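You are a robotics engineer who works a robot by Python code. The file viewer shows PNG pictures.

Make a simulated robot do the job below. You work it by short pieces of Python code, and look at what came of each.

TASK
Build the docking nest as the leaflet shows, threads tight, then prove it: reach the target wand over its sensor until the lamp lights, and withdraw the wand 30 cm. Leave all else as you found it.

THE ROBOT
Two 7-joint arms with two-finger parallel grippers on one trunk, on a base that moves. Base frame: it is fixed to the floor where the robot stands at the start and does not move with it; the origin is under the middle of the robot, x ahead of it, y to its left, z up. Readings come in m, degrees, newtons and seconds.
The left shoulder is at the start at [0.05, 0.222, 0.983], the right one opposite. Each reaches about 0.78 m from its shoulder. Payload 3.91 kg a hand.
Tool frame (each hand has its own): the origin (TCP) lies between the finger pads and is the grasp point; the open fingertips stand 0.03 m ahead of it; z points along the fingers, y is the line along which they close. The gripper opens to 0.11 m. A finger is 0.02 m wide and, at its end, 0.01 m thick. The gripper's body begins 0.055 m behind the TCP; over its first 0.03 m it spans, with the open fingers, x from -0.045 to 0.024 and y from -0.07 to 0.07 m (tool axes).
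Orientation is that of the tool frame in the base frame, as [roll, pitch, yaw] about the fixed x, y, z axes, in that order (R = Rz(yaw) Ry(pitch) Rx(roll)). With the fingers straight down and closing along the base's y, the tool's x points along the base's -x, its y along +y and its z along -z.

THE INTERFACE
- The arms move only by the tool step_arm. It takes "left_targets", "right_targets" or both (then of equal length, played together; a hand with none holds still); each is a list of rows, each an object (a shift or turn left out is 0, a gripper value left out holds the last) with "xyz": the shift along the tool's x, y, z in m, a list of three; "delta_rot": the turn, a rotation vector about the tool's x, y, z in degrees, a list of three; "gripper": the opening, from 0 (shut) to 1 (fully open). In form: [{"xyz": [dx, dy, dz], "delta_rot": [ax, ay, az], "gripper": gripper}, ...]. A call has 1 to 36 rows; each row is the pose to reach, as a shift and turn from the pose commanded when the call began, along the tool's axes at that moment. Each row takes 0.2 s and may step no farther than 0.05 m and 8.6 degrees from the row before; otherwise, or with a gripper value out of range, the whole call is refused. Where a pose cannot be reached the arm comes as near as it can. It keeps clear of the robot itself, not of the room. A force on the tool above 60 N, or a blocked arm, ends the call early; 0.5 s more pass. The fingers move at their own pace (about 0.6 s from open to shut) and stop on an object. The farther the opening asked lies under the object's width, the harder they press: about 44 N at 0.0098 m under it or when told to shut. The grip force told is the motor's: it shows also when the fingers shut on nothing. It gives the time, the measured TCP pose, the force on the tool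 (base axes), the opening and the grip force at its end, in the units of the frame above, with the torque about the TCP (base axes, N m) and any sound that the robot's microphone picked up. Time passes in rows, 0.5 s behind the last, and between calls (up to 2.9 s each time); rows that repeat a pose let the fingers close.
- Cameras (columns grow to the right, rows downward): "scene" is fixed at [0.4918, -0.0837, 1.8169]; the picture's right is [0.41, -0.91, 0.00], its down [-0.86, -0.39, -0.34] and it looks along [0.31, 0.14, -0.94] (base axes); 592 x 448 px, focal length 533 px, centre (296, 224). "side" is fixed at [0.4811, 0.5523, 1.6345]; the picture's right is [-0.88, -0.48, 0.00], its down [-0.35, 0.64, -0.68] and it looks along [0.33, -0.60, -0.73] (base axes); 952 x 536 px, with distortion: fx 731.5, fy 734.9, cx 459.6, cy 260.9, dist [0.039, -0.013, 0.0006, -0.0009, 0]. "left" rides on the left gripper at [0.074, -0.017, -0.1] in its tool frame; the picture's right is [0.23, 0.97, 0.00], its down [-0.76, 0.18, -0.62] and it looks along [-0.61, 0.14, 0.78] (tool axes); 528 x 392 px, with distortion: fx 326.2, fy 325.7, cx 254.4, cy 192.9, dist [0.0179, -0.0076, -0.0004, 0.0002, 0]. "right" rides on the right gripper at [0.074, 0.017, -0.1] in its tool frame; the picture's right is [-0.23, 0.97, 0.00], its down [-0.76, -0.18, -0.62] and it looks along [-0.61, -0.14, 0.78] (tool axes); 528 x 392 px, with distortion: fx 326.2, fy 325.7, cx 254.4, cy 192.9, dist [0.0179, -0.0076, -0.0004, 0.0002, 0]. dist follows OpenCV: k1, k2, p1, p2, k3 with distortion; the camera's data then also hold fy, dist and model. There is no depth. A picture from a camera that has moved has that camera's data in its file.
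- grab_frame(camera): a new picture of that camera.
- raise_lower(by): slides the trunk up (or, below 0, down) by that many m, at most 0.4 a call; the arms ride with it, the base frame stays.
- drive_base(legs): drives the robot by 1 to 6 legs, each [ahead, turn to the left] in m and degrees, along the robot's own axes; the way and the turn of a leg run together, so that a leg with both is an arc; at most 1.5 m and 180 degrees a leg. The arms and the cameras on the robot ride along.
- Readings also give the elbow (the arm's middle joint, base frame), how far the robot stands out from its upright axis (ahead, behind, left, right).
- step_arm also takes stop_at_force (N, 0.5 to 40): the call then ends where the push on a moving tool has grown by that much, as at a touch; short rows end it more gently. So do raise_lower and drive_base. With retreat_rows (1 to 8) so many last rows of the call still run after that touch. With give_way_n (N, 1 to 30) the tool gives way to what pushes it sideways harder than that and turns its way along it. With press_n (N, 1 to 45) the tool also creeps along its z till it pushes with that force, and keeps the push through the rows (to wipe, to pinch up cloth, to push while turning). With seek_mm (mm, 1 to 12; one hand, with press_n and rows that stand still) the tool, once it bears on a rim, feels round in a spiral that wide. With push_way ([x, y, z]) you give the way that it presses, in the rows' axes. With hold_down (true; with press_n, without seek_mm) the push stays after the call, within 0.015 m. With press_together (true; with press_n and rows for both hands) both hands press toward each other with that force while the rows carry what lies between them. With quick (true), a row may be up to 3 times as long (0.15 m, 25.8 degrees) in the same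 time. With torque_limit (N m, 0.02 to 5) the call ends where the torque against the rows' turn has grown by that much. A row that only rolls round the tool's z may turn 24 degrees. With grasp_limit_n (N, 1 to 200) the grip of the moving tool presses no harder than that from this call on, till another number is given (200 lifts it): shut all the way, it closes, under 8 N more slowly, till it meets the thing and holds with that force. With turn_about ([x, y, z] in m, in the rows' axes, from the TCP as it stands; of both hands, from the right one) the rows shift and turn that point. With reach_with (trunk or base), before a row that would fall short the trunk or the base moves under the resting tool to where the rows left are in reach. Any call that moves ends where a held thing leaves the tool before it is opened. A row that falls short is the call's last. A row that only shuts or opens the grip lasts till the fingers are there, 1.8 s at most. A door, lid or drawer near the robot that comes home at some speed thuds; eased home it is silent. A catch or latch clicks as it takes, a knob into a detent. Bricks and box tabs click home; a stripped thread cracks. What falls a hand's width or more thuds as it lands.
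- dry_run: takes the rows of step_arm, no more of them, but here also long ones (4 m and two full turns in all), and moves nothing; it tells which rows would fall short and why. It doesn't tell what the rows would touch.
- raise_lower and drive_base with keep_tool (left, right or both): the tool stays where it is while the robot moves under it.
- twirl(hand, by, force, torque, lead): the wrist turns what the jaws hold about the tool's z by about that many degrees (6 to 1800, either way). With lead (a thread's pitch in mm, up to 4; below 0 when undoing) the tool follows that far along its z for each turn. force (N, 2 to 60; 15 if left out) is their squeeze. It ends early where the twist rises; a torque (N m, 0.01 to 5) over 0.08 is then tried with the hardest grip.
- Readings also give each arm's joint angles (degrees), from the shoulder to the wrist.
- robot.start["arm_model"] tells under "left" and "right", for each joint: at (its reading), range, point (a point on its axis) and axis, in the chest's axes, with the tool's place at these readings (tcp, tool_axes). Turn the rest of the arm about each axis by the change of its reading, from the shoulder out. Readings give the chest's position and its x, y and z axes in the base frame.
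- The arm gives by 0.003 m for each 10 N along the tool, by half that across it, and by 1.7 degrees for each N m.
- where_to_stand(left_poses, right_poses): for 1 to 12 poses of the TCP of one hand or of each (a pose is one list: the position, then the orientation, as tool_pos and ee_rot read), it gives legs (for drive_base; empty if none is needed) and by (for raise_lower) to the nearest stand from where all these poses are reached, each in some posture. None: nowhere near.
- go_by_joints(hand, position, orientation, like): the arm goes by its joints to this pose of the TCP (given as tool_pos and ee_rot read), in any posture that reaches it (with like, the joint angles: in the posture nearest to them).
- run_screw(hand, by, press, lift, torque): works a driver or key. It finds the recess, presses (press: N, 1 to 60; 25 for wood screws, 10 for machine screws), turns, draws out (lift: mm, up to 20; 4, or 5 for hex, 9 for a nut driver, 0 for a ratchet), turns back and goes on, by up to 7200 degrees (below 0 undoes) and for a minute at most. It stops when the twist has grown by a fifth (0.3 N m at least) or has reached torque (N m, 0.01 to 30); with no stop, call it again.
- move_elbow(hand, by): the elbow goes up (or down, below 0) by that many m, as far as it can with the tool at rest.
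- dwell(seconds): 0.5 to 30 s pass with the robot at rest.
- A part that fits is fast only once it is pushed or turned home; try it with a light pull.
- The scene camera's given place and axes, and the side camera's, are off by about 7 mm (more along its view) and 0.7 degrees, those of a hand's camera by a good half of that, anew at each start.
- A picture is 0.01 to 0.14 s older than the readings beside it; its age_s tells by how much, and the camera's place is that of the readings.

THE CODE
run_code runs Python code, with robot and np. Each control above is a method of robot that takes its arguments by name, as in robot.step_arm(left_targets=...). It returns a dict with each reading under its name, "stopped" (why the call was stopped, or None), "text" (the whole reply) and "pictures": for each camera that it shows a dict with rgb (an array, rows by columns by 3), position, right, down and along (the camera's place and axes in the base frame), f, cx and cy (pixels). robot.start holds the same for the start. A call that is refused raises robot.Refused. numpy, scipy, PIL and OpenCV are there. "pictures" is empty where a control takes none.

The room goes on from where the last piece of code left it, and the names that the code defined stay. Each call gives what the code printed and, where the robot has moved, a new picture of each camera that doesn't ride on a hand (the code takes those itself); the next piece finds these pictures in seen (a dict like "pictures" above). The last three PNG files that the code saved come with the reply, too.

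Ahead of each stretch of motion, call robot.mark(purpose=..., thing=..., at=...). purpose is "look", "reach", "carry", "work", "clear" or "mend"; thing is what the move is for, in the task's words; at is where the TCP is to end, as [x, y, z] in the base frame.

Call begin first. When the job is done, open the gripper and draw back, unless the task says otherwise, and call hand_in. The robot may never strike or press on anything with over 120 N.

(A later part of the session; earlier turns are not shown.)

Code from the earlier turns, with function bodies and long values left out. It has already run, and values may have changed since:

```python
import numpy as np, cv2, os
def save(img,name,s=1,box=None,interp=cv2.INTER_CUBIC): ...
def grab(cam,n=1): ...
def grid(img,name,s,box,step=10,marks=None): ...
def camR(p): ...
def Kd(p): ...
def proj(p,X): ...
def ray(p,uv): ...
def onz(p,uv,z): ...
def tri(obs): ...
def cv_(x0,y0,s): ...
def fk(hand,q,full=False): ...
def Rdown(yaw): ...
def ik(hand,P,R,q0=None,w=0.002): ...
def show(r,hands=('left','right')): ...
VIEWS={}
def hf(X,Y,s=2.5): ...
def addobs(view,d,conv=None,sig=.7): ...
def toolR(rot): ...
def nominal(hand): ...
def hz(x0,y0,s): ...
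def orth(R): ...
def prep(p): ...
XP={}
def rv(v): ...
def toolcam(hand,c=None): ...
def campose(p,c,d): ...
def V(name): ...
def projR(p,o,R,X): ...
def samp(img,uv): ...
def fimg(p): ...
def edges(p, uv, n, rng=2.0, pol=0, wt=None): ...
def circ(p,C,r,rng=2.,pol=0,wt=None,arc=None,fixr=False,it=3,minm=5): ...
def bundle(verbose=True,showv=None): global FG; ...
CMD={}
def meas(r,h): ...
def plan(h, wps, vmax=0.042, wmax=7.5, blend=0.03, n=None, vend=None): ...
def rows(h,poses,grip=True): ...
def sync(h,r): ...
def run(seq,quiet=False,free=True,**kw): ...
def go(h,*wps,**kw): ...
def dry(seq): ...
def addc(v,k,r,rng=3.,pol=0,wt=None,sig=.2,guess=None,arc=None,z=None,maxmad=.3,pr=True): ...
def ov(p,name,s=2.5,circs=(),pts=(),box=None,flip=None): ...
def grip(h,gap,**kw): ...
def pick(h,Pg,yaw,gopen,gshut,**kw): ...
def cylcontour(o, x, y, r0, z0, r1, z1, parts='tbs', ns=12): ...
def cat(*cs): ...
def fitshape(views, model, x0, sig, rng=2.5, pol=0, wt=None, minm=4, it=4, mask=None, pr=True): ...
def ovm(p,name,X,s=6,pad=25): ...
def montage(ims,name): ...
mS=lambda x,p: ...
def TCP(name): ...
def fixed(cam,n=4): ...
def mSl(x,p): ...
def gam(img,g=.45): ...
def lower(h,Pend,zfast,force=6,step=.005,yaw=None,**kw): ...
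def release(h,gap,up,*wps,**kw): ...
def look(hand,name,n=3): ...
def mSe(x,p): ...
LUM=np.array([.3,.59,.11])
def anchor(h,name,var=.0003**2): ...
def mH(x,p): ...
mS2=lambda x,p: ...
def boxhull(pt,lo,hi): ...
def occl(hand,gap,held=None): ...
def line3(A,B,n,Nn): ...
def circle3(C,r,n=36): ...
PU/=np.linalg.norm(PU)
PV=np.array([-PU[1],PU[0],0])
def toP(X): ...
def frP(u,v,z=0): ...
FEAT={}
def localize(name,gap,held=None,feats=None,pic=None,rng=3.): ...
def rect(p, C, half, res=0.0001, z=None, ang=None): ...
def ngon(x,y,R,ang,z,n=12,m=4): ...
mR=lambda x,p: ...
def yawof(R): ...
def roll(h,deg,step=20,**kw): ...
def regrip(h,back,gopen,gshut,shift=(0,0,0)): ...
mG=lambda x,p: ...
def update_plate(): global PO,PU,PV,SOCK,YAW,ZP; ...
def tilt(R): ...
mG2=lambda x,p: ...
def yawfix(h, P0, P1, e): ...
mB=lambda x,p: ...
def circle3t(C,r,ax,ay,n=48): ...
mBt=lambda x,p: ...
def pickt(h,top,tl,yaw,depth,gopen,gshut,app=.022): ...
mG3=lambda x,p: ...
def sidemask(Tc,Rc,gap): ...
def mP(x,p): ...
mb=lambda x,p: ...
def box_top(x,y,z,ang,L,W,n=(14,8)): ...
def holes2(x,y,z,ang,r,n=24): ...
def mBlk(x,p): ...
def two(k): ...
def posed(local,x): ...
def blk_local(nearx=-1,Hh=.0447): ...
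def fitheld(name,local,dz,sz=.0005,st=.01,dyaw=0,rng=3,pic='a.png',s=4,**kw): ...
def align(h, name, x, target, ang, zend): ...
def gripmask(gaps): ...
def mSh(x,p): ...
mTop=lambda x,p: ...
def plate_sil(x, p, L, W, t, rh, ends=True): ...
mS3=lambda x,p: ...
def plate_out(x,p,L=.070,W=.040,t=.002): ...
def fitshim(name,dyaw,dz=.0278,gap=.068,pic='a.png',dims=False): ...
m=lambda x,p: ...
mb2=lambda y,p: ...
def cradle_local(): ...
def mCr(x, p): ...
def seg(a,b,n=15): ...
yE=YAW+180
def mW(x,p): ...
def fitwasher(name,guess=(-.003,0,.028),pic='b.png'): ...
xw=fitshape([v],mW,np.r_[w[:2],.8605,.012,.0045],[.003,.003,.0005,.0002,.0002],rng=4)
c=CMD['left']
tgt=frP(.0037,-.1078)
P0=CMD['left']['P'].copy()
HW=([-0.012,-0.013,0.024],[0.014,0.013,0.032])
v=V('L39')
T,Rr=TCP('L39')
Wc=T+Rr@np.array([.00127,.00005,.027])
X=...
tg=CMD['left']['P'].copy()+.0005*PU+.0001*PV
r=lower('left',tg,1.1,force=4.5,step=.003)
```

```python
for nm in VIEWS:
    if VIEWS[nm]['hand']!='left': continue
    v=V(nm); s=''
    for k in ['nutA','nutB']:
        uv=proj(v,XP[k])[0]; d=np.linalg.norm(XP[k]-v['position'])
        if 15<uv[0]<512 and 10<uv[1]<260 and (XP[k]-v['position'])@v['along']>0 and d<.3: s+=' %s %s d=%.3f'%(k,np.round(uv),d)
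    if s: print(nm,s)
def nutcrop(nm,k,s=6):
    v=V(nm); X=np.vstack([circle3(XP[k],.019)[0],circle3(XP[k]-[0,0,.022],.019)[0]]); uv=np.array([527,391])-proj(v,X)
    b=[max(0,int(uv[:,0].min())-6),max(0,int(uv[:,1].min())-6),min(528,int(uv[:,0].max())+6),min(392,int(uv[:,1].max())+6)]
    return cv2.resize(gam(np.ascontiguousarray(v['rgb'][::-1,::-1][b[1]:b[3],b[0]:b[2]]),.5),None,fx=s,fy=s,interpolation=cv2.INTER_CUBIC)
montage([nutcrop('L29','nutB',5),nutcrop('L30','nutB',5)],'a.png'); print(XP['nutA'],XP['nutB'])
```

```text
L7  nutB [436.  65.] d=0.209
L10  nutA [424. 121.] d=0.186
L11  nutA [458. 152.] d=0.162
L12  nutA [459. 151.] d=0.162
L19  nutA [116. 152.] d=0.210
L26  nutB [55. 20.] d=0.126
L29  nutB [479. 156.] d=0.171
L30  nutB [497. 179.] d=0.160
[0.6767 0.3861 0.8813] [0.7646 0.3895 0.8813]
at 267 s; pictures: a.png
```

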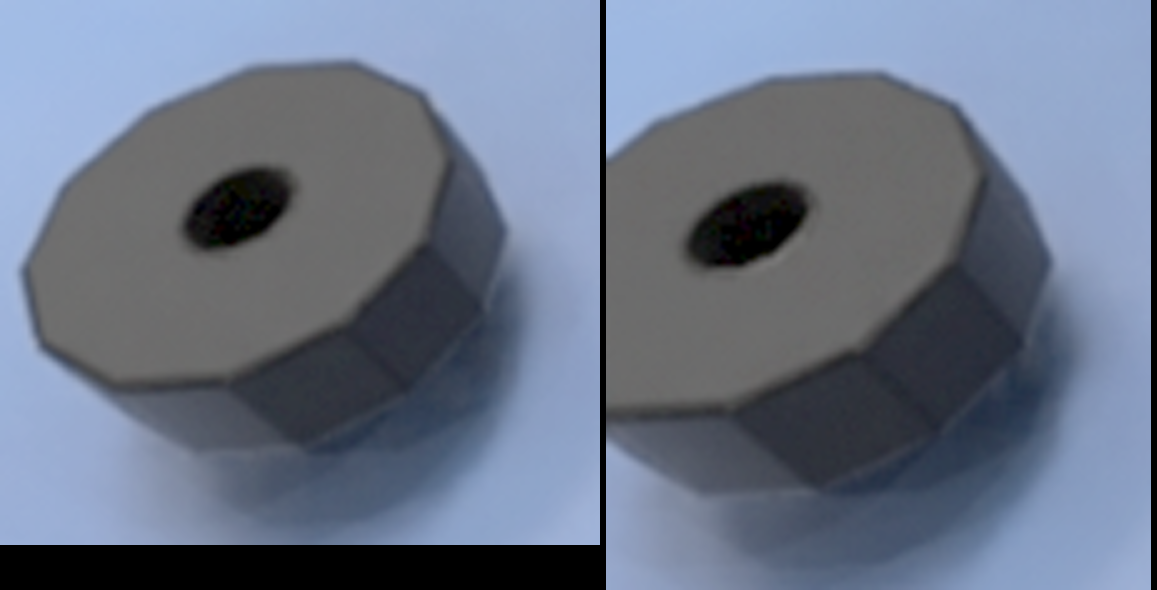

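```python
def mN(x,p): return cat(ngon(x[0],x[1],x[4],x[3],x[2]),circle3(x[:3],x[5],20))
v=V('L29')
cs=np.array([(25+3,272),(65,188),(150,112),(250,70),(355,64),(418,95),(442,160),(420,245),(340,325),(228,378),(115,383),(45,347)],float)
X=np.vstack([circle3(XP['nutB'],.019)[0],circle3(XP['nutB']-[0,0,.022],.019)[0]]); uv=np.array([527,391])-proj(v,X); b0=np.array([max(0,int(uv[:,0].min())-6),max(0,int(uv[:,1].min())-6)])
cv_=lambda c: np.array([527,391])-((np.array(c,float)+.5)/5-.5+b0)
Q=onz(v,cv_(cs),.8813); C=Q.mean(0); a=np.degrees(np.arctan2(*(Q-C)[:,1::-1].T)); print(C,np.round(np.linalg.norm(Q-C,axis=1)*1e3,1),np.round(a%30,1))
a0=np.angle(np.exp(1j*np.radians(a*12)).mean())/12
xnB=fitshape([V('L29'),V('L30'),V('L26'),V('L7')],mN,np.r_[C,a0,.018,.0045],[.002,.002,.002,.1,.001,.001],rng=2.5); print(np.degrees(xnB[3])%30)
for zz in (.866,.868,.869,.870,.872):
    Q2=onz(v,cv_([(302,446),(408,390),(483,312),(505,232),(195,452)]),zz); print(zz,np.round(np.linalg.norm(Q2[:,:2]-xnB[:2],axis=1)*1e3,1))
best=[]
for a0 in np.radians([0,7.5,15,22.5]):
    xa=fitshape([V('L10'),V('L11'),V('L19')],mN,np.r_[XP['nutA'][:2],xnB[2],a0,xnB[4:]],[.002,.002,.001,.2,.0002,.0003],rng=3); best.append(xa); print(np.degrees(xa[3])%30)
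montage([ovm(V('L11'),None,mN(best[0],None)[0],5),ovm(V('L29'),None,mN(xnB,None)[0],5)],'a.png')
```

```text
[0.7652 0.39   0.8813] [16.1 16.3 16.5 16.4 16.4 16.3 16.  16.5 16.4 16.2 16.  16.2] [10.4 10.7  9.7 10.5  7.8 10.3 10.1  9.1  9.6  9.7  8.4 10.6]
fit [764.77 389.33 880.96 173.53  16.58   4.28] sd [0.02 0.02 0.03 6.   0.02 0.02] | mad [(0.28, 82), (0.77, 53), (0.31, 53), (0.23, 88)]
9.942595968390616
0.866 [15.3 14.6 15.1 15.7 16.2]
0.868 [16.5 16.1 16.4 16.4 16.7]
0.869 [17.2 16.9 17.1 16.7 17. ]
0.87 [17.8 17.7 17.8 17.2 17.3]
0.872 [19.2 19.3 19.2 18.1 18. ]
fit [676.97 386.05 880.68 125.36  16.81   4.15] sd [0.03 0.16 0.23 9.86 0.04 0.04] | mad [(0.37, 78), (0.54, 53), (0.4, 71)]
7.18237481636092
fit [676.94 386.06 880.66 150.45  16.82   4.15] sd [0.03 0.17 0.24 9.92 0.04 0.04] | mad [(0.36, 79), (0.53, 49), (0.37, 69)]
8.62041909223483
fit [676.9  385.92 880.83 164.61  16.82   4.22] sd [0.03 0.15 0.22 9.28 0.04 0.04] | mad [(0.38, 81), (0.57, 46), (0.36, 69)]
9.431504821115993
fit [677.07 385.71 881.02 314.04  16.64   4.14] sd [ 0.03  0.16  0.23 10.01  0.04  0.04] | mad [(0.47, 71), (0.65, 59), (0.47, 72)]
17.99314401789812
at 267 s; pictures: a.png
```

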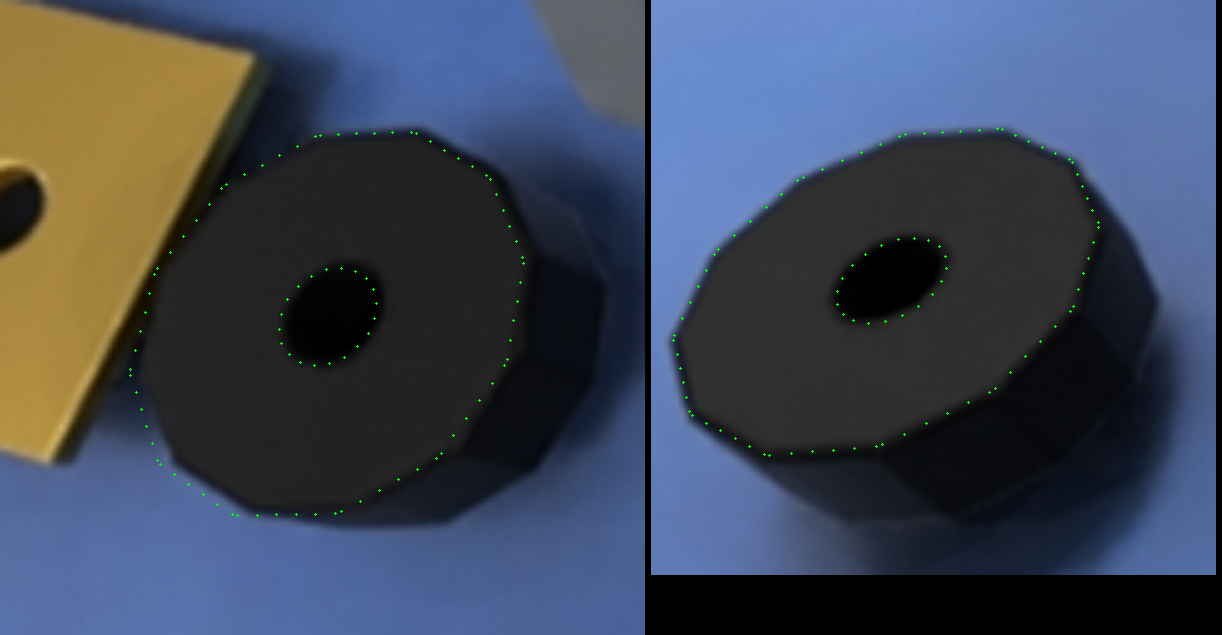

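```python
robot.mark(purpose='reach',thing='knurled nut',at=[float(xnB[0]),float(xnB[1]),.896])
r=release('left',.031,.04,([.73,.06,1.005],yE+4,.04),([xnB[0]-.008,xnB[1]-.05,.98],203,.043),([xnB[0],xnB[1],.927],205,.043),vmax=.04)
p=look('left','L41'); v=V('L41')
xn=fitshape([v],mN,np.r_[xnB[:2],.881,xnB[3],.0165,.0043],[.003,.003,.0005,.1,.0003,.0003],rng=4); print(np.degrees(xn[3])%30)
ovm(v,'b.png',mN(xn,v)[0],7); print(TCP('L41')[0],CMD['left']['P'])
sv=fixed('side'); ov(sv,'a.png',5,box=(380,220,610,450))
```

```text
left rows 17 err mm [-1.7  0.5 -1.1] deg [ 0.06  0.36 -0.3 ]
t=270.9 stopped=None
 left pos [0.7631 0.3898 0.9259] rot [-179.8    0.3   24.7] F [ 1.4 -0.1  0.1] M [ 0.    0.   -0.04] gap 0.0421 gf 0.1 q [  92.   54. -104.   89.  -88.   78.   53.]
  >> left joints allow a turn about the tool's z of: [220.0, -120.0]
fit [765.56 390.97 881.07 161.36  16.86   4.57] sd [0.2  0.16 0.5  7.24 0.06 0.07] | mad [(0.13, 91)]
9.24546038984284
[0.7628 0.3903 0.9265] [0.7643 0.3895 0.9267]
at 271 s; pictures: scene, side, b.png, a.png
```

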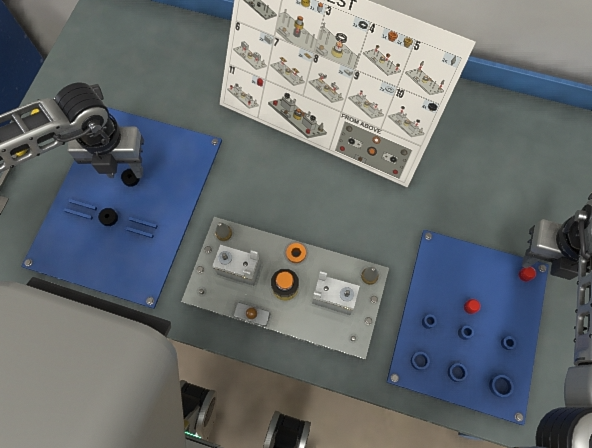

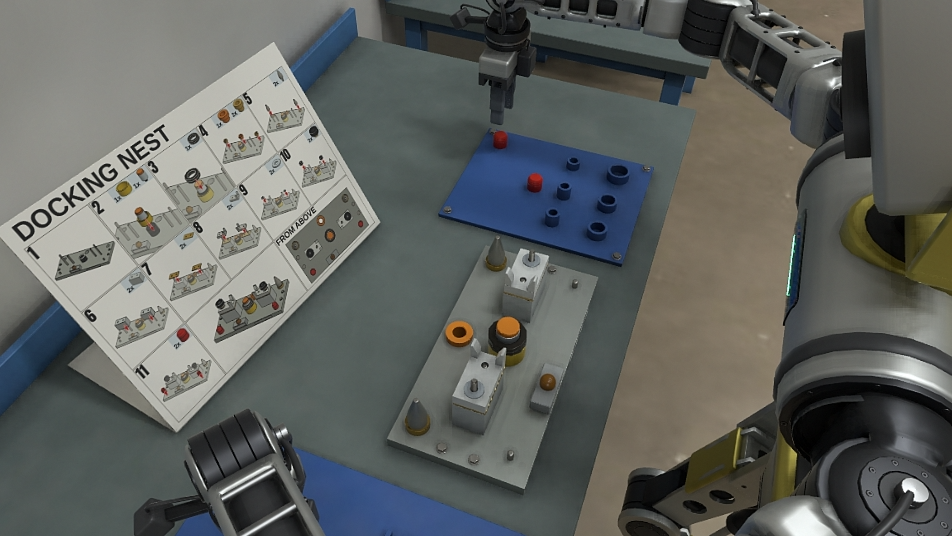

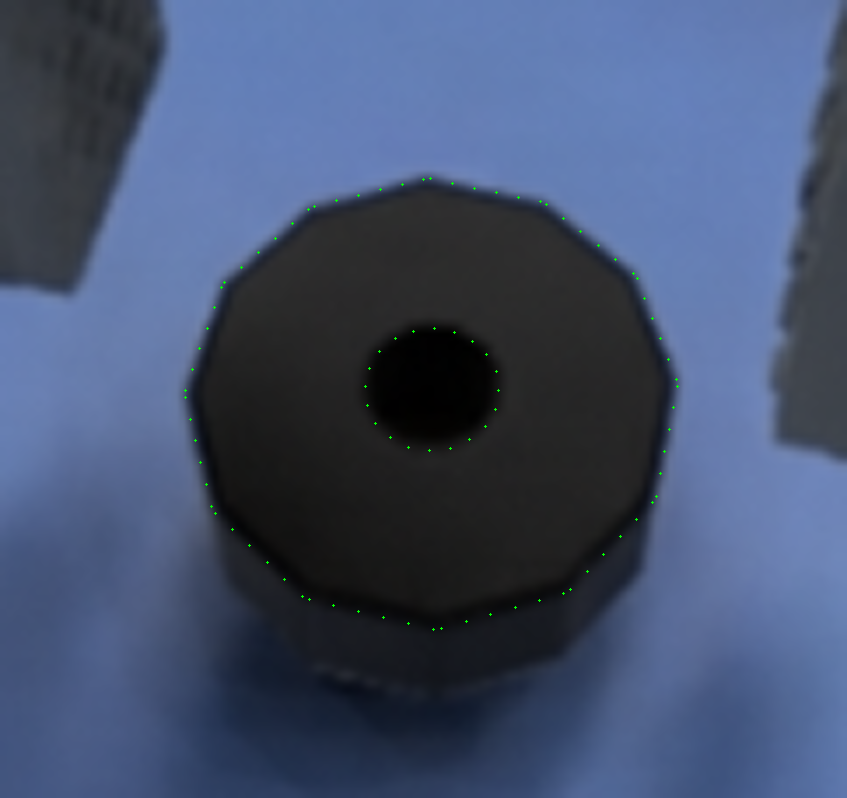

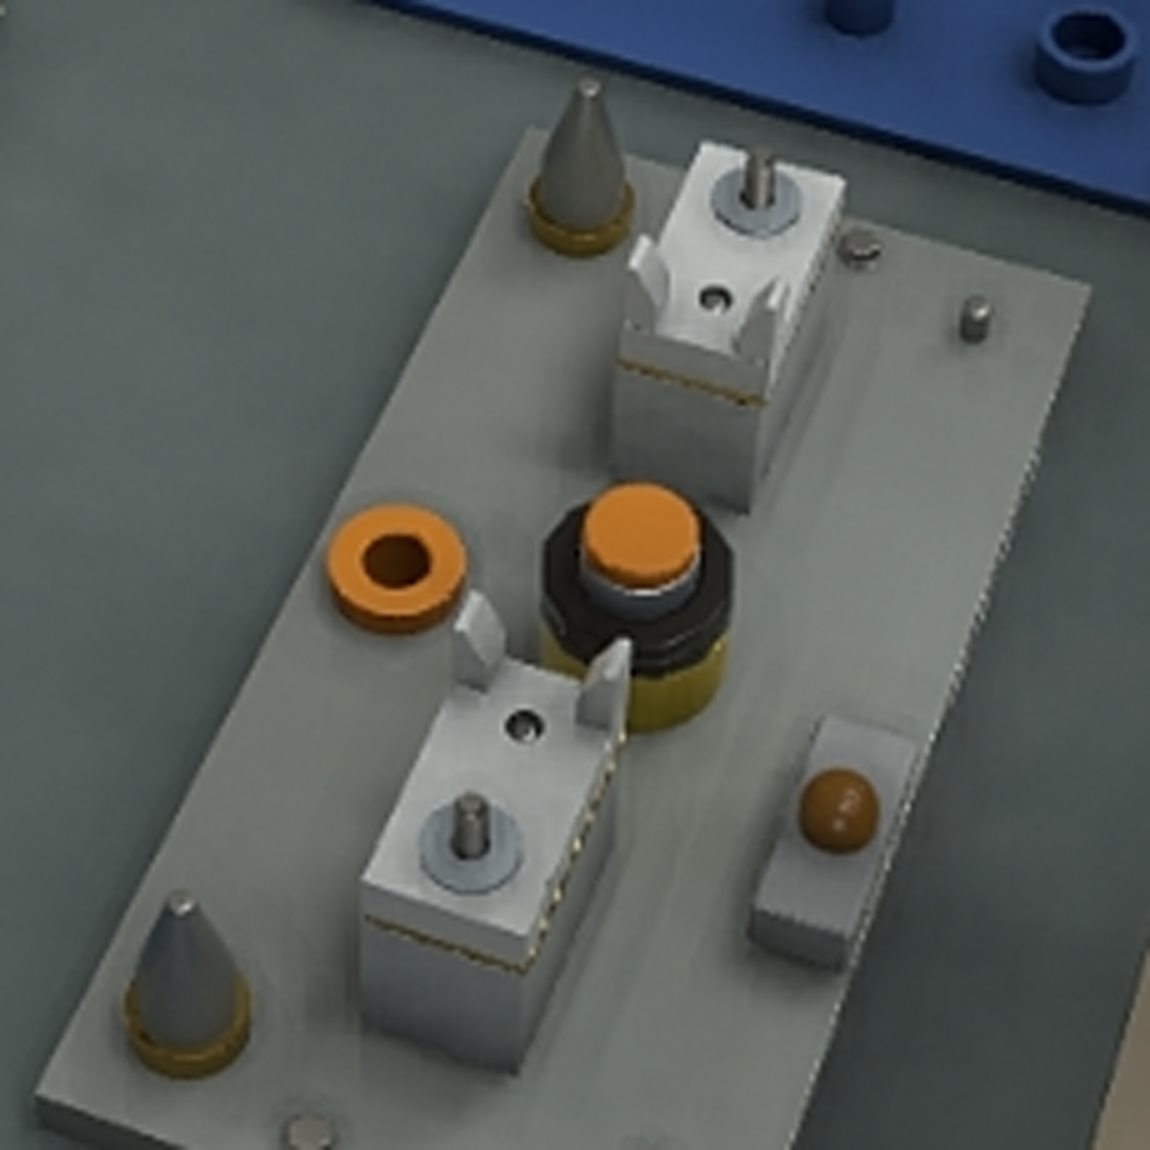

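```python
T=TCP('L41')[0]; CMD['left']['P']=(CMD['left']['P']+T)/2
r=pick('left',[xn[0]-.0002,xn[1]-.0003,.8955],204.4,.043,.02)
p=look('left','L42'); v=V('L42')
def fitnut(name,guess=(0,0,.015),pic='b.png',ang=None,sz=.0007):
    v=V(name); T,Rr=TCP(name)
    def m(x,p):
        return posed(cat(ngon(0,0,x[6],0,0),circle3([0,0,0],x[7],20)),x[:6])
    def mask(p,X,uv):
        l=(X-T)@Rr; return np.abs(l[:,1])<.0145
    t=np.radians(tilt(Rr)[0]); a=np.radians(yawof(Rr)+15) if ang is None else ang
    x=fitshape([v],m,np.r_[T+Rr@np.array(guess),a,t,.01686,.00457],[.003,.003,sz,.05,.01,.01,.00005,.0002],rng=4,mask=mask,it=5,minm=2.5)
    print('  nut plate mm',np.round(toP(x[:3])*1e3,2),'in hand',np.round(Rr.T@(x[:3]-T)*1e3,2),'ang',round((np.degrees(x[3])-yawof(Rr))%30-15,2),'tilt',np.round(np.degrees(x[4:6]),2))
    if pic: ovm(v,pic,m(x,v)[0],7)
    return x
xn2=fitnut('L42')
```

```text
left rows 4 err mm [ 0.6  0.6 -1.3] deg [ 0.22 -0.01  0.2 ]
t=272.3 stopped=None
 left pos [0.766  0.3913 0.8942] rot [-179.8   -0.1   24.6] F [-0.3  0.5  0.1] M [-0.01 -0.01 -0.01] gap 0.0319 gf 43.8 q [  88.   52. -105.   87.  -90.   74.   52.]
  >> left joints allow a turn about the tool's z of: [220.0, -120.0]
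fit [  764.13   390.15   879.62 -2467.84    22.71   -37.91    16.87     4.56] sd [0.27 0.19 0.49 9.57 6.25 6.88 0.05 0.06] | mad [(0.18, 65)]
  nut plate mm [115.24 350.9   13.74] in hand [-1.47  0.18 14.6 ] ang -0.96 tilt [ 1.3  -2.17]
at 272 s; pictures: scene, side, b.png
```

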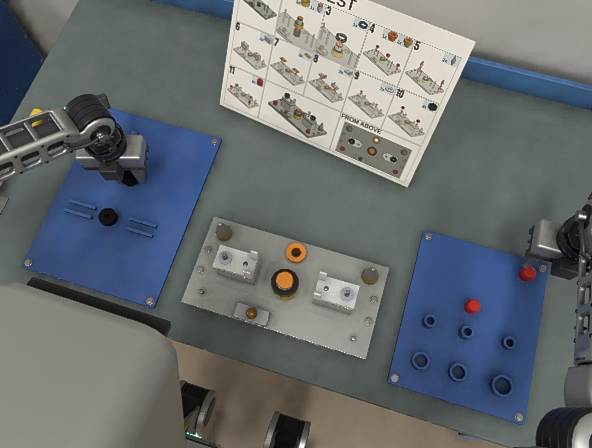

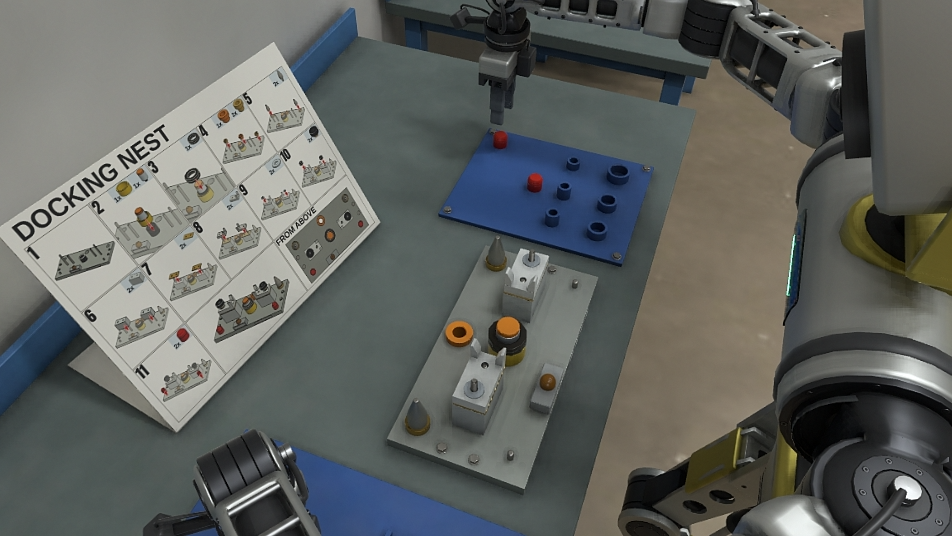

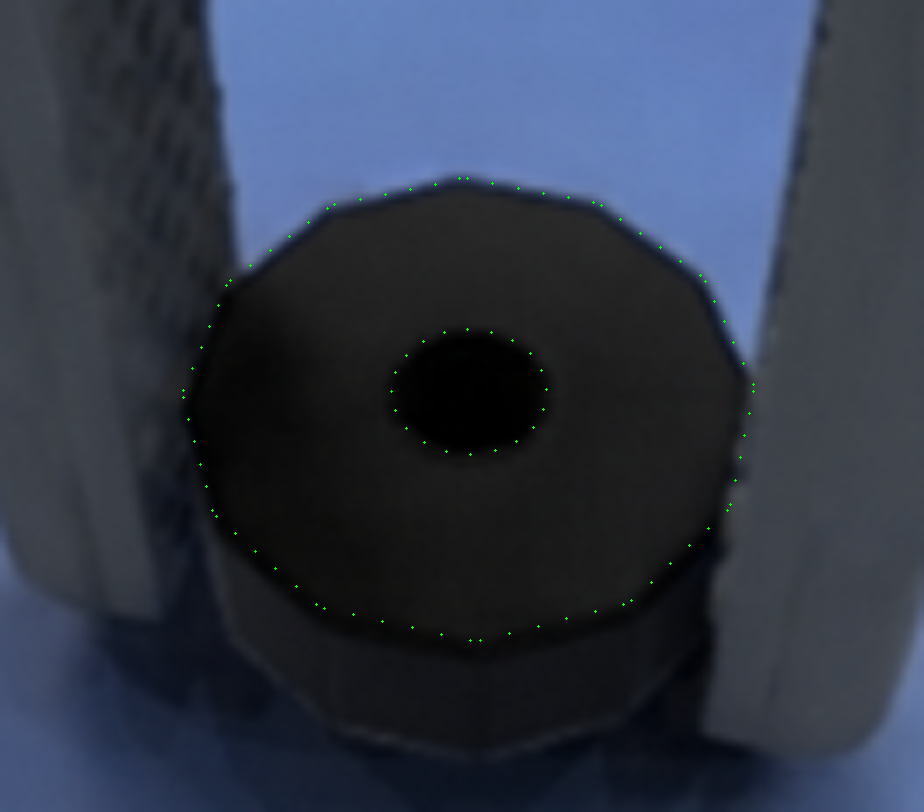

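```python
def fitnut(name,z=.0135,pic='b.png',sz=.0005,sy=.0002,ang=15):
    v=V(name); T,Rr=TCP(name)
    def loc(x): # in tool axes
        X,Tg,Nn=cat(ngon(x[0],x[1],x[4],x[3],x[2]+.0005),circle3(x[:3],x[5],24)); return X,Tg,Nn
    def m(x,p):
        X,Tg,Nn=loc(x); return X@Rr.T+T,Tg@Rr.T,Nn@Rr.T
    def mask(p,X,uv):
        l=(X-T)@Rr; rr=np.linalg.norm(l[:,:2],axis=1); return (np.abs(l[:,1])<.0145)&((l[:,0]<-.004)|(rr<.008))
    x=fitshape([v],m,np.r_[0,0,z,np.radians(ang),.01686,.00457],[.003,sy,sz,.05,.0002,.0002],rng=4,mask=mask,it=5,minm=2.)
    print('  nut in hand',np.round(x[:3]*1e3,2),'plate mm',np.round(toP(T+Rr@x[:3])*1e3,2),'ang',round(np.degrees(x[3])%30-15,2))
    if pic: ovm(v,pic,m(x,v)[0],7)
    return x
xn2=fitnut('L42')
tgt=frP(.0052,-.1080); P0=CMD['left']['P'].copy()
pl=plan('left',[(P0+[0,0,.04],206),([.75,.27,1.0],225),([.725,.05,1.01],248),([tgt[0],tgt[1]+.012,1.003],261),([tgt[0],tgt[1],.988],263)],vmax=.038); print(len(pl)); dry({'left':pl})
```

```text
fit [ -0.76  -0.05  13.66 258.95  16.74   4.47] sd [ 0.32  0.08  0.48 13.13  0.09  0.05] | mad [(0.12, 50)]
  nut in hand [-0.76 -0.05 13.66] plate mm [115.85 351.33  14.68] ang -0.16
17
every row is in reach
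at 272 s; pictures: scene, side, b.png
```

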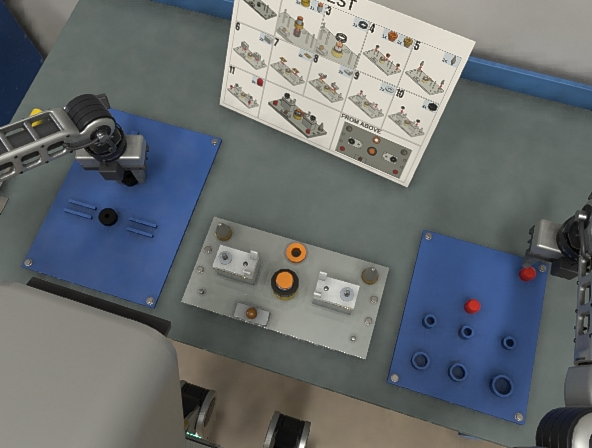

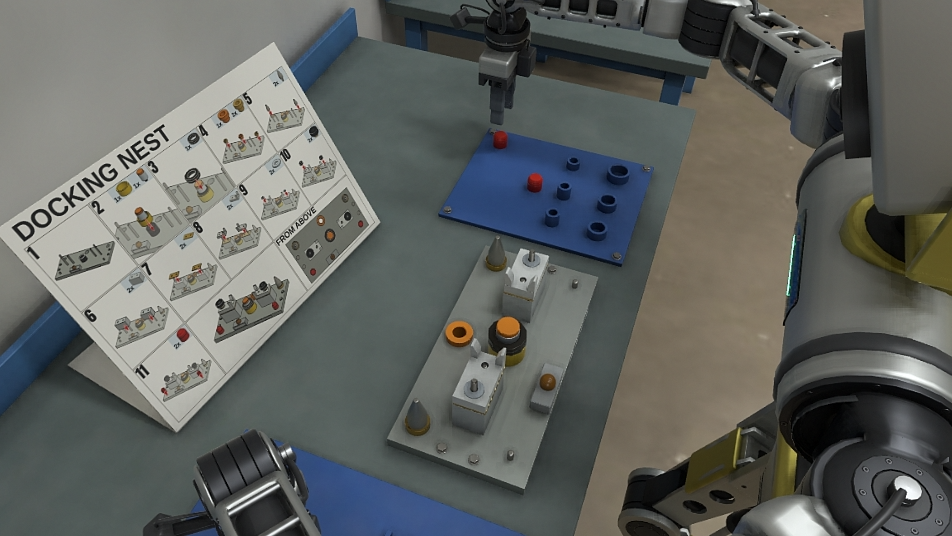

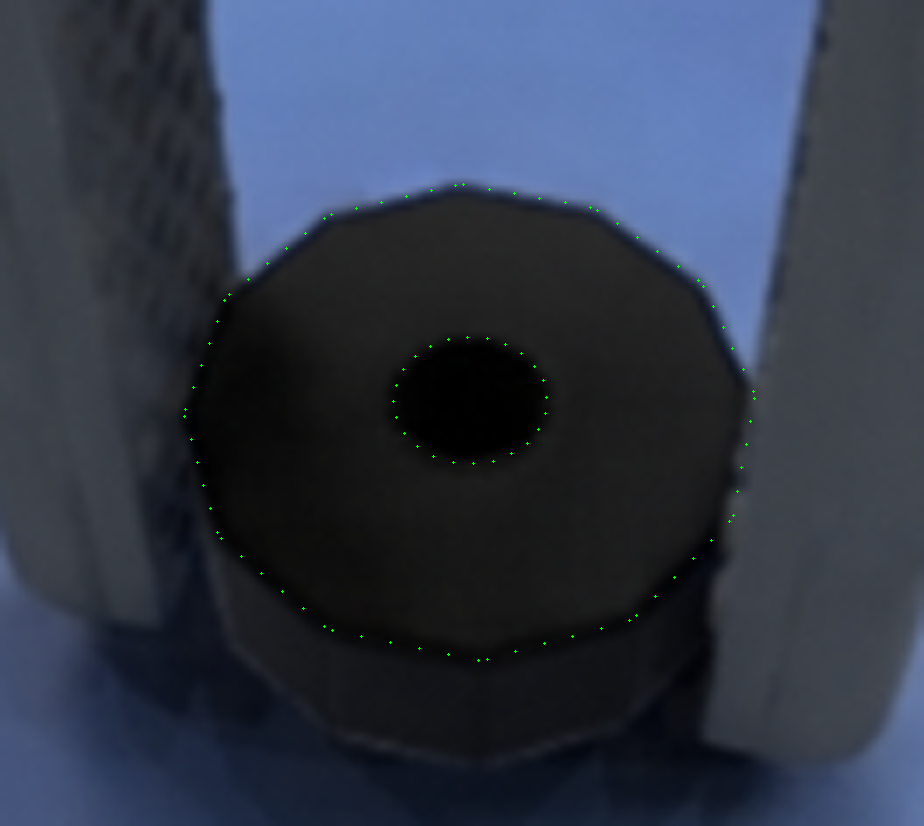

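```python
tgt=frP(.0052,-.1079)-Rdown(263)@np.array([-.00076,0,0])
robot.mark(purpose='carry',thing='knurled nut',at=[float(tgt[0]),float(tgt[1]),.976])
r=go('left',(P0+[0,0,.04],206),([.75,.27,1.0],225),([.725,.05,1.01],248),([tgt[0],tgt[1]+.012,1.003],261),([tgt[0],tgt[1],.988],263),vmax=.038)
HN=([-0.018,-0.017,0.012],[0.018,0.017,0.038])
p=look('left','L43'); localize('L43',.032,HN,feats=['eF','eN','eL','eR','sens','grom'],pic='a.png'); xn2=fitnut('L43')
```

```text
left rows 17 err mm [ 1.8 -2.2  0.5] deg [-0.11 -0.09  0.2 ]
t=276.1 stopped=None
 left pos [ 0.7144 -0.0803  0.9885] rot [179.9   0.1  83.2] F [ 0.4  1.3 -1.2] M [-0.04  0.02 -0.02] gap 0.0319 gf 44.1 q [ 97. -14. -98.  72. -81.  83. 161.]
  >> left joints allow a turn about the tool's z of: [330.0, -10.0]
L43 TCP [ 0.7133 -0.0804  0.9877] plate mm [   5.86 -109.53  121.86] rpy [  -0.03   -0.24 -104.07] d [-0.53  0.07 -0.34] sd [0.22 0.56 0.27] cmd-act [-0.29  1.71  0.39]
    {'eF': (17, -0.07, 0.08), 'eN': (18, -0.0, 0.08), 'eR': (1, -0.74, 0.74)}
fit [ -0.7   -0.08  13.66 251.52  16.78   4.48] sd [ 0.33  0.08  0.48 13.73  0.09  0.05] | mad [(0.18, 49)]
  nut in hand [-0.7  -0.08 13.66] plate mm [   5.63 -110.24  108.21] ang -0.59
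at 276 s; pictures: scene, side, a.png, b.png
```

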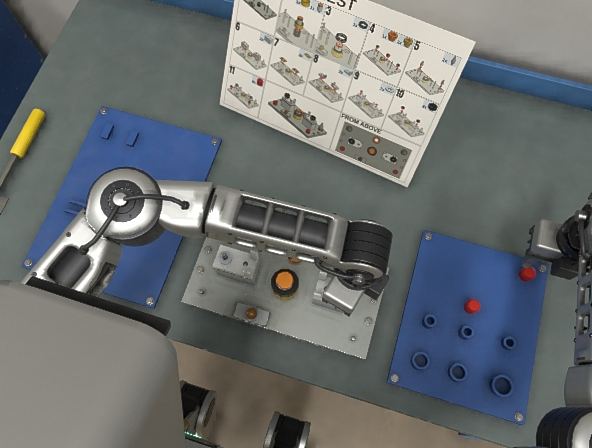

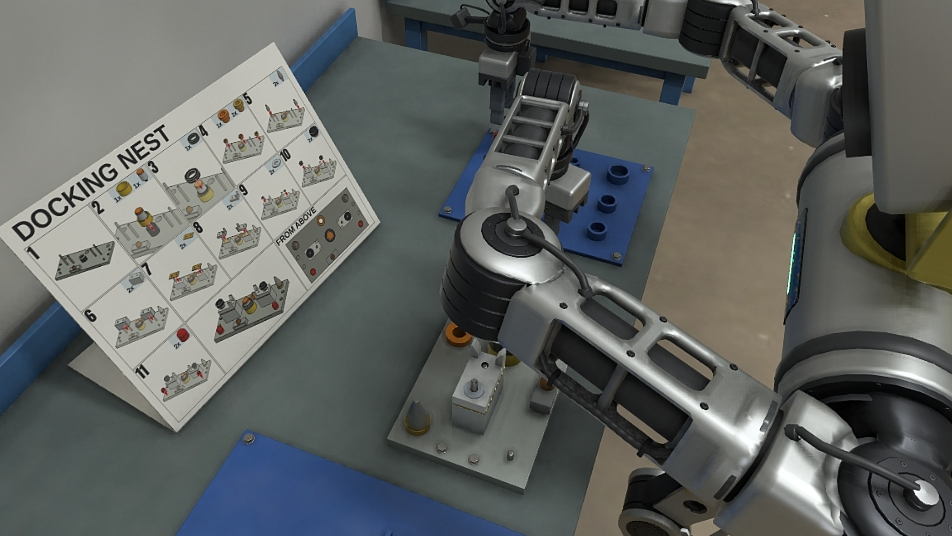

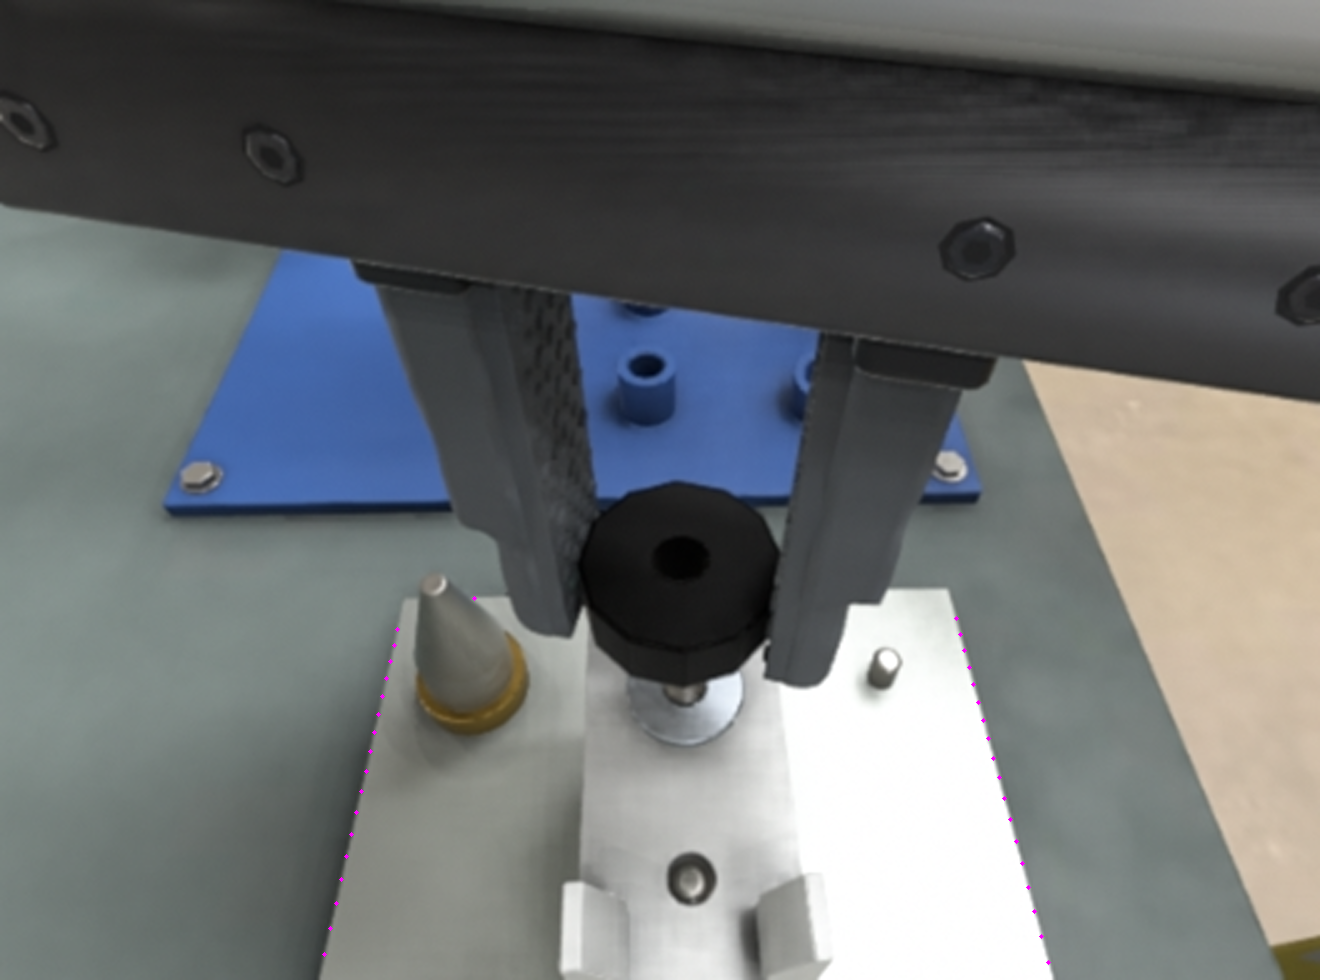

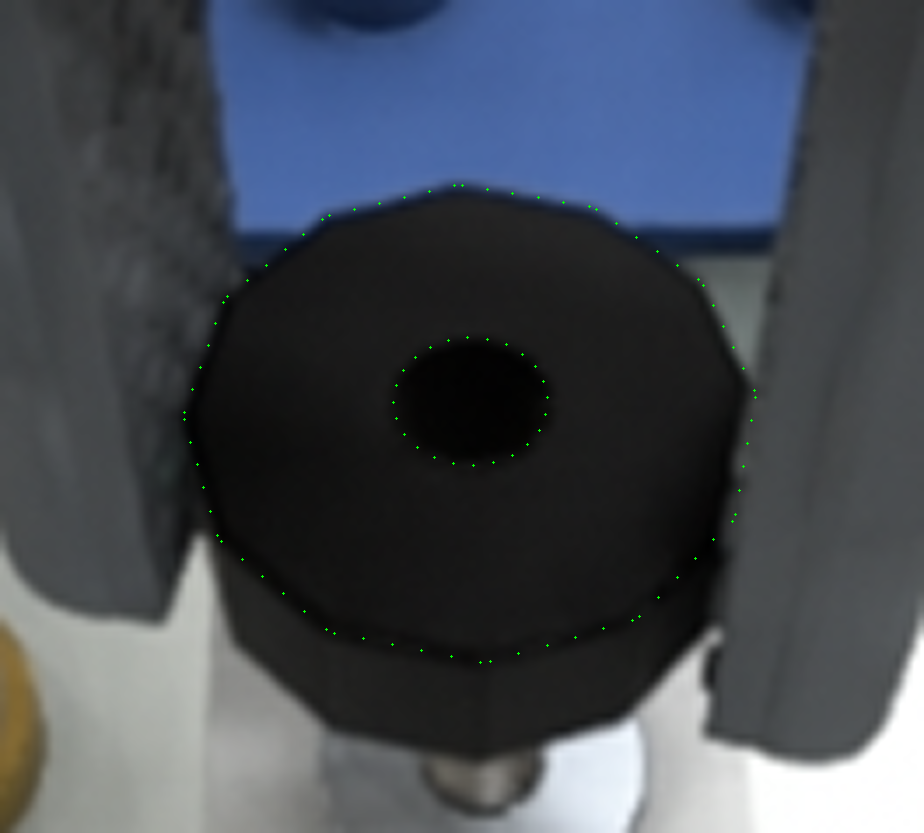

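```python
Xe=FEAT['eR'][0](V('L43')['position'])[0]; Xl=FEAT['eL'][0](V('L43')['position'])[0]
print(toP(Xe[0]),toP(Xe[-1]),toP(Xl[0]),toP(Xl[-1]))
def edgefeat(a,b,nrm): return lambda o: line3(a,b,90,nrm)
def ext(X):
    a,b=X[0],X[-1]; ua,ub=toP(a)[0],toP(b)[0]; f=lambda u:a+(b-a)*(u-ua)/(ub-ua); return f(-.078),f(.088)
FEAT['eR2']=(edgefeat(*ext(Xe),-PV),-LUM if False else FEAT['eR'][1]); FEAT['eL2']=(edgefeat(*ext(Xl),PV),FEAT['eL'][1])
FEAT['sRI']=(lambda o:circle3(XP['sRI'],.0024,16),FEAT['eR'][1]); FEAT['sLI']=(lambda o:circle3(XP['sLI'],.0024,16),FEAT['eR'][1])
localize('L43',.032,HN,feats=['eF','eN','eR2'],rng=4); v=V('L43')
X=np.vstack([circle3(XP['sRI'],.0024,16)[0],circle3(frP(.0051,-.072,.061),.0044,24)[0],circle3(frP(.0051,-.108,.064),.012,40)[0],circle3(frP(.0051,-.108,.064),.004,20)[0],circle3(XP['gR'],.003,16)[0],FEAT['eR2'][0](0)[0][::3]])
ovm(v,'a.png',X,5,pad=10); xn2=fitnut('L43',pic=None)
```

```text
[ 0.0849 -0.17    0.    ] [-0.0749 -0.17    0.    ] [0.0849 0.17   0.    ] [-0.0749  0.17    0.    ]
L43 TCP [ 0.7133 -0.0801  0.9877] plate mm [   5.87 -109.27  121.84] rpy [  -0.03   -0.23 -104.07] d [-0.55  0.33 -0.37] sd [0.22 0.43 0.27] cmd-act [-0.27  1.45  0.42]
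    {'eF': (17, -0.05, 0.06), 'eR2': (4, -0.34, 0.34), 'eN': (18, 0.02, 0.08)}
fit [ -0.7   -0.08  13.66 251.52  16.78   4.48] sd [ 0.33  0.08  0.48 13.73  0.09  0.05] | mad [(0.18, 49)]
  nut in hand [-0.7  -0.08 13.66] plate mm [   5.64 -109.97  108.18] ang -0.59
at 276 s; pictures: a.png
```

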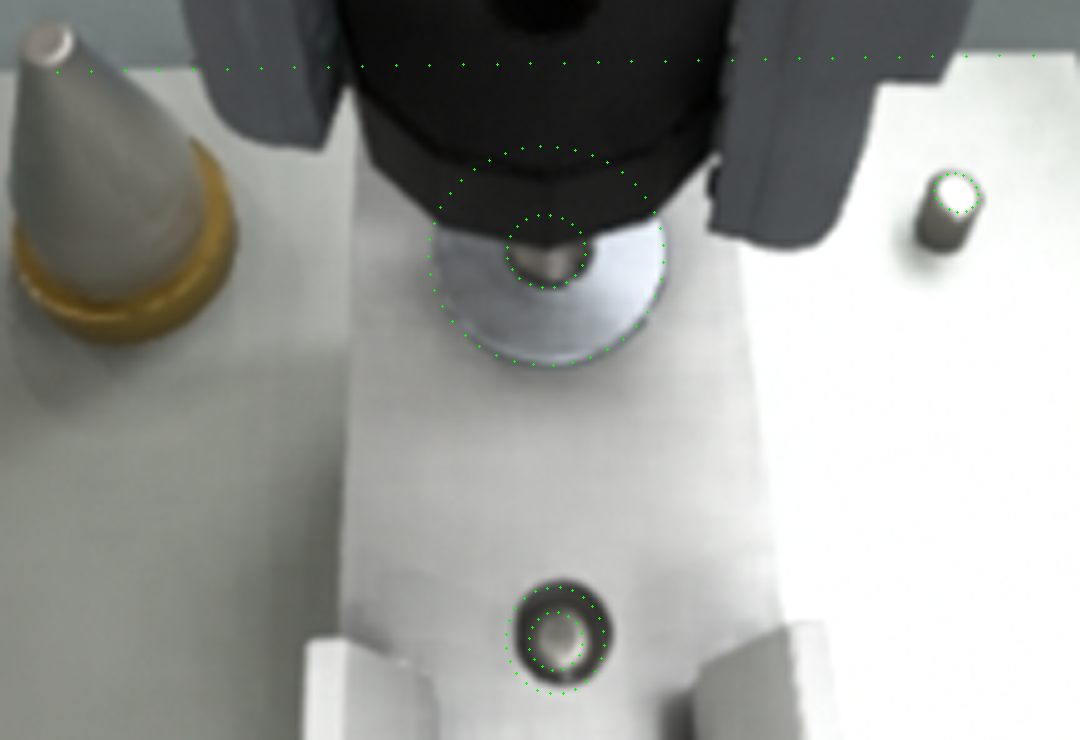

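```python
tg=CMD['left']['P'].copy()-.0006*PU+.0013*PV; tg[2]=.966
r=lower('left',tg,1.1,force=4.5,step=.003)
p=look('left','L44'); localize('L44',.032,HN,feats=['eF','eN','eR2']); xn2=fitnut('L44',pic=None); v=V('L44')
ovm(v,'a.png',X,5,pad=10)
```

```text
left rows 8 err mm [-0.2 -0.4  6.8] deg [-0.04  0.06 -0.  ]
t=278.3 stopped=stopped in row 8 (left hand): the force on the tool changed by as much as was asked; the commanded pose now lies on the row's line, as far along as the tool got
 left pos [ 0.7121 -0.0778  0.9728] rot [-180.     0.1   83.1] F [-0.8  0.3  1.4] M [ 0.01  0.05 -0.02] gap 0.0319 gf 43.5 q [  95.  -14. -100.   73.  -82.   81.  162.]
  >> left joints allow a turn about the tool's z of: [330.0, -10.0] | stopped in row 8 (left hand): the force on the tool changed by as much as was asked; the commanded pose now lies on the row's line, as far along as the tool got
L44 TCP [ 0.7123 -0.0779  0.9714] plate mm [   5.13 -106.91  105.53] rpy [  -0.15   -0.13 -104.18] d [ 0.13  0.02 -1.14] sd [0.21 0.6  0.24] cmd-act [0.01 0.41 1.39]
    {'eF': (18, -0.15, 0.15), 'eN': (19, -0.14, 0.14)}
fit [ -0.87  -0.03  13.69 262.22  16.63   4.32] sd [ 0.34  0.09  0.51 12.99  0.09  0.06] | mad [(0.12, 43)]
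  nut in hand [-0.87 -0.03 13.69] plate mm [   4.87 -107.78   91.84] ang 0.02
at 278 s; pictures: scene, side, a.png
```

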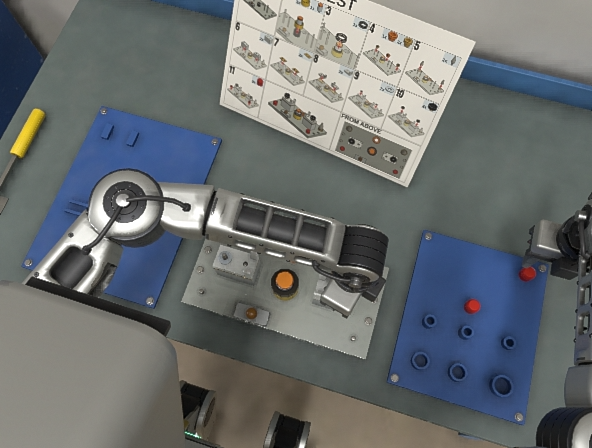

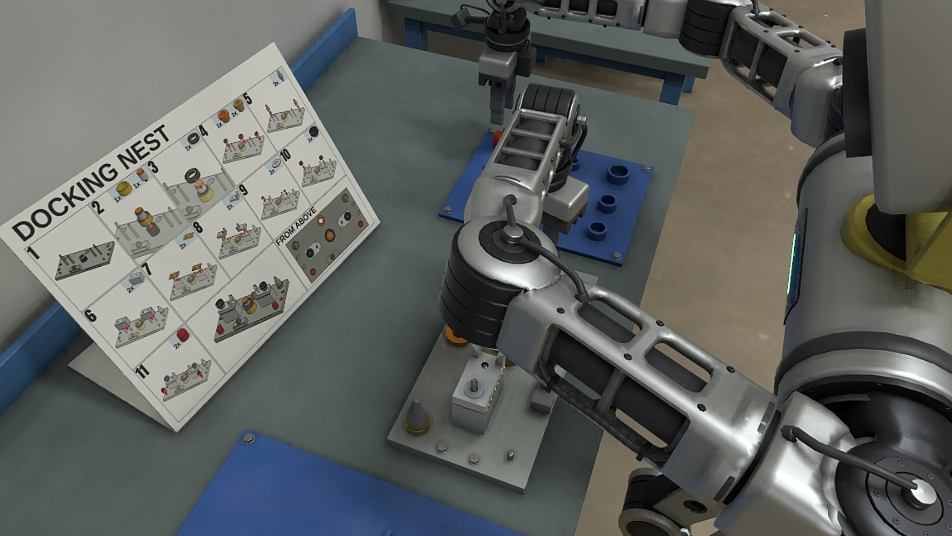

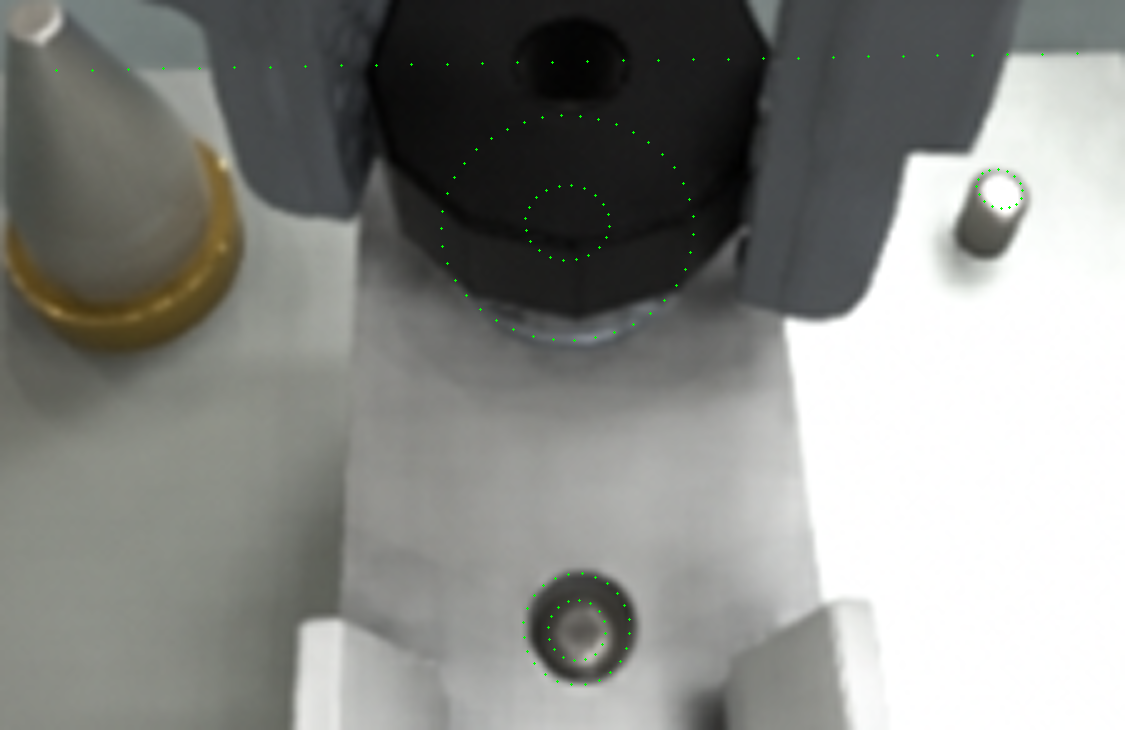

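```python
P1=CMD['left']['P'].copy()
robot.mark(purpose='work',thing='knurled nut',at=[float(P1[0]),float(P1[1]),float(P1[2]-.005)])
try:
    r=roll('left',324,step=20,press_n=4,torque_limit=.4,turn_about=[-.0008,0,0])
except robot.Refused as e:
    print('refused',e); r=roll('left',300,step=8.4,press_n=4,torque_limit=.4,turn_about=[-.0008,0,0])
p=look('left','L45'); localize('L45',.032,HN,feats=['eF','eN','eR2','eL2','sens','grom'],pic='a.png'); xn2=fitnut('L45',pic=None)
```

```text
t=282.2 stopped=None
 left pos [ 0.7117 -0.0776  0.9705] rot [180.    0.1 118.9] F [-0.6 -1.5  2.5] M [ 0.03 -0.02  0.01] gap 0.0319 gf 43.7 q [  90.  -13.  -95.   73.  -88.   86. -162.]
  >> left joints allow a turn about the tool's z of: [10.0, -330.0]
L45 TCP [ 0.7118 -0.0781  0.9702] plate mm [   4.61 -107.04  104.29] rpy [ -0.13  -0.11 -68.31] d [-0.17 -0.15 -0.26] sd [0.19 0.19 0.19] cmd-act [-0.09  0.45  0.33]
    {'eF': (22, -0.01, 0.06), 'grom': (17, -0.04, 0.11), 'eR2': (23, 0.03, 0.05), 'eN': (9, -0.1, 0.1)}
fit [ -0.9   -0.04  13.7  261.99  16.55   4.19] sd [ 0.35  0.09  0.51 12.91  0.1   0.06] | mad [(0.13, 44)]
  nut in hand [-0.9  -0.04 13.7 ] plate mm [   4.91 -107.93   90.6 ] ang 0.01
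at 282 s; pictures: scene, side, a.png
```

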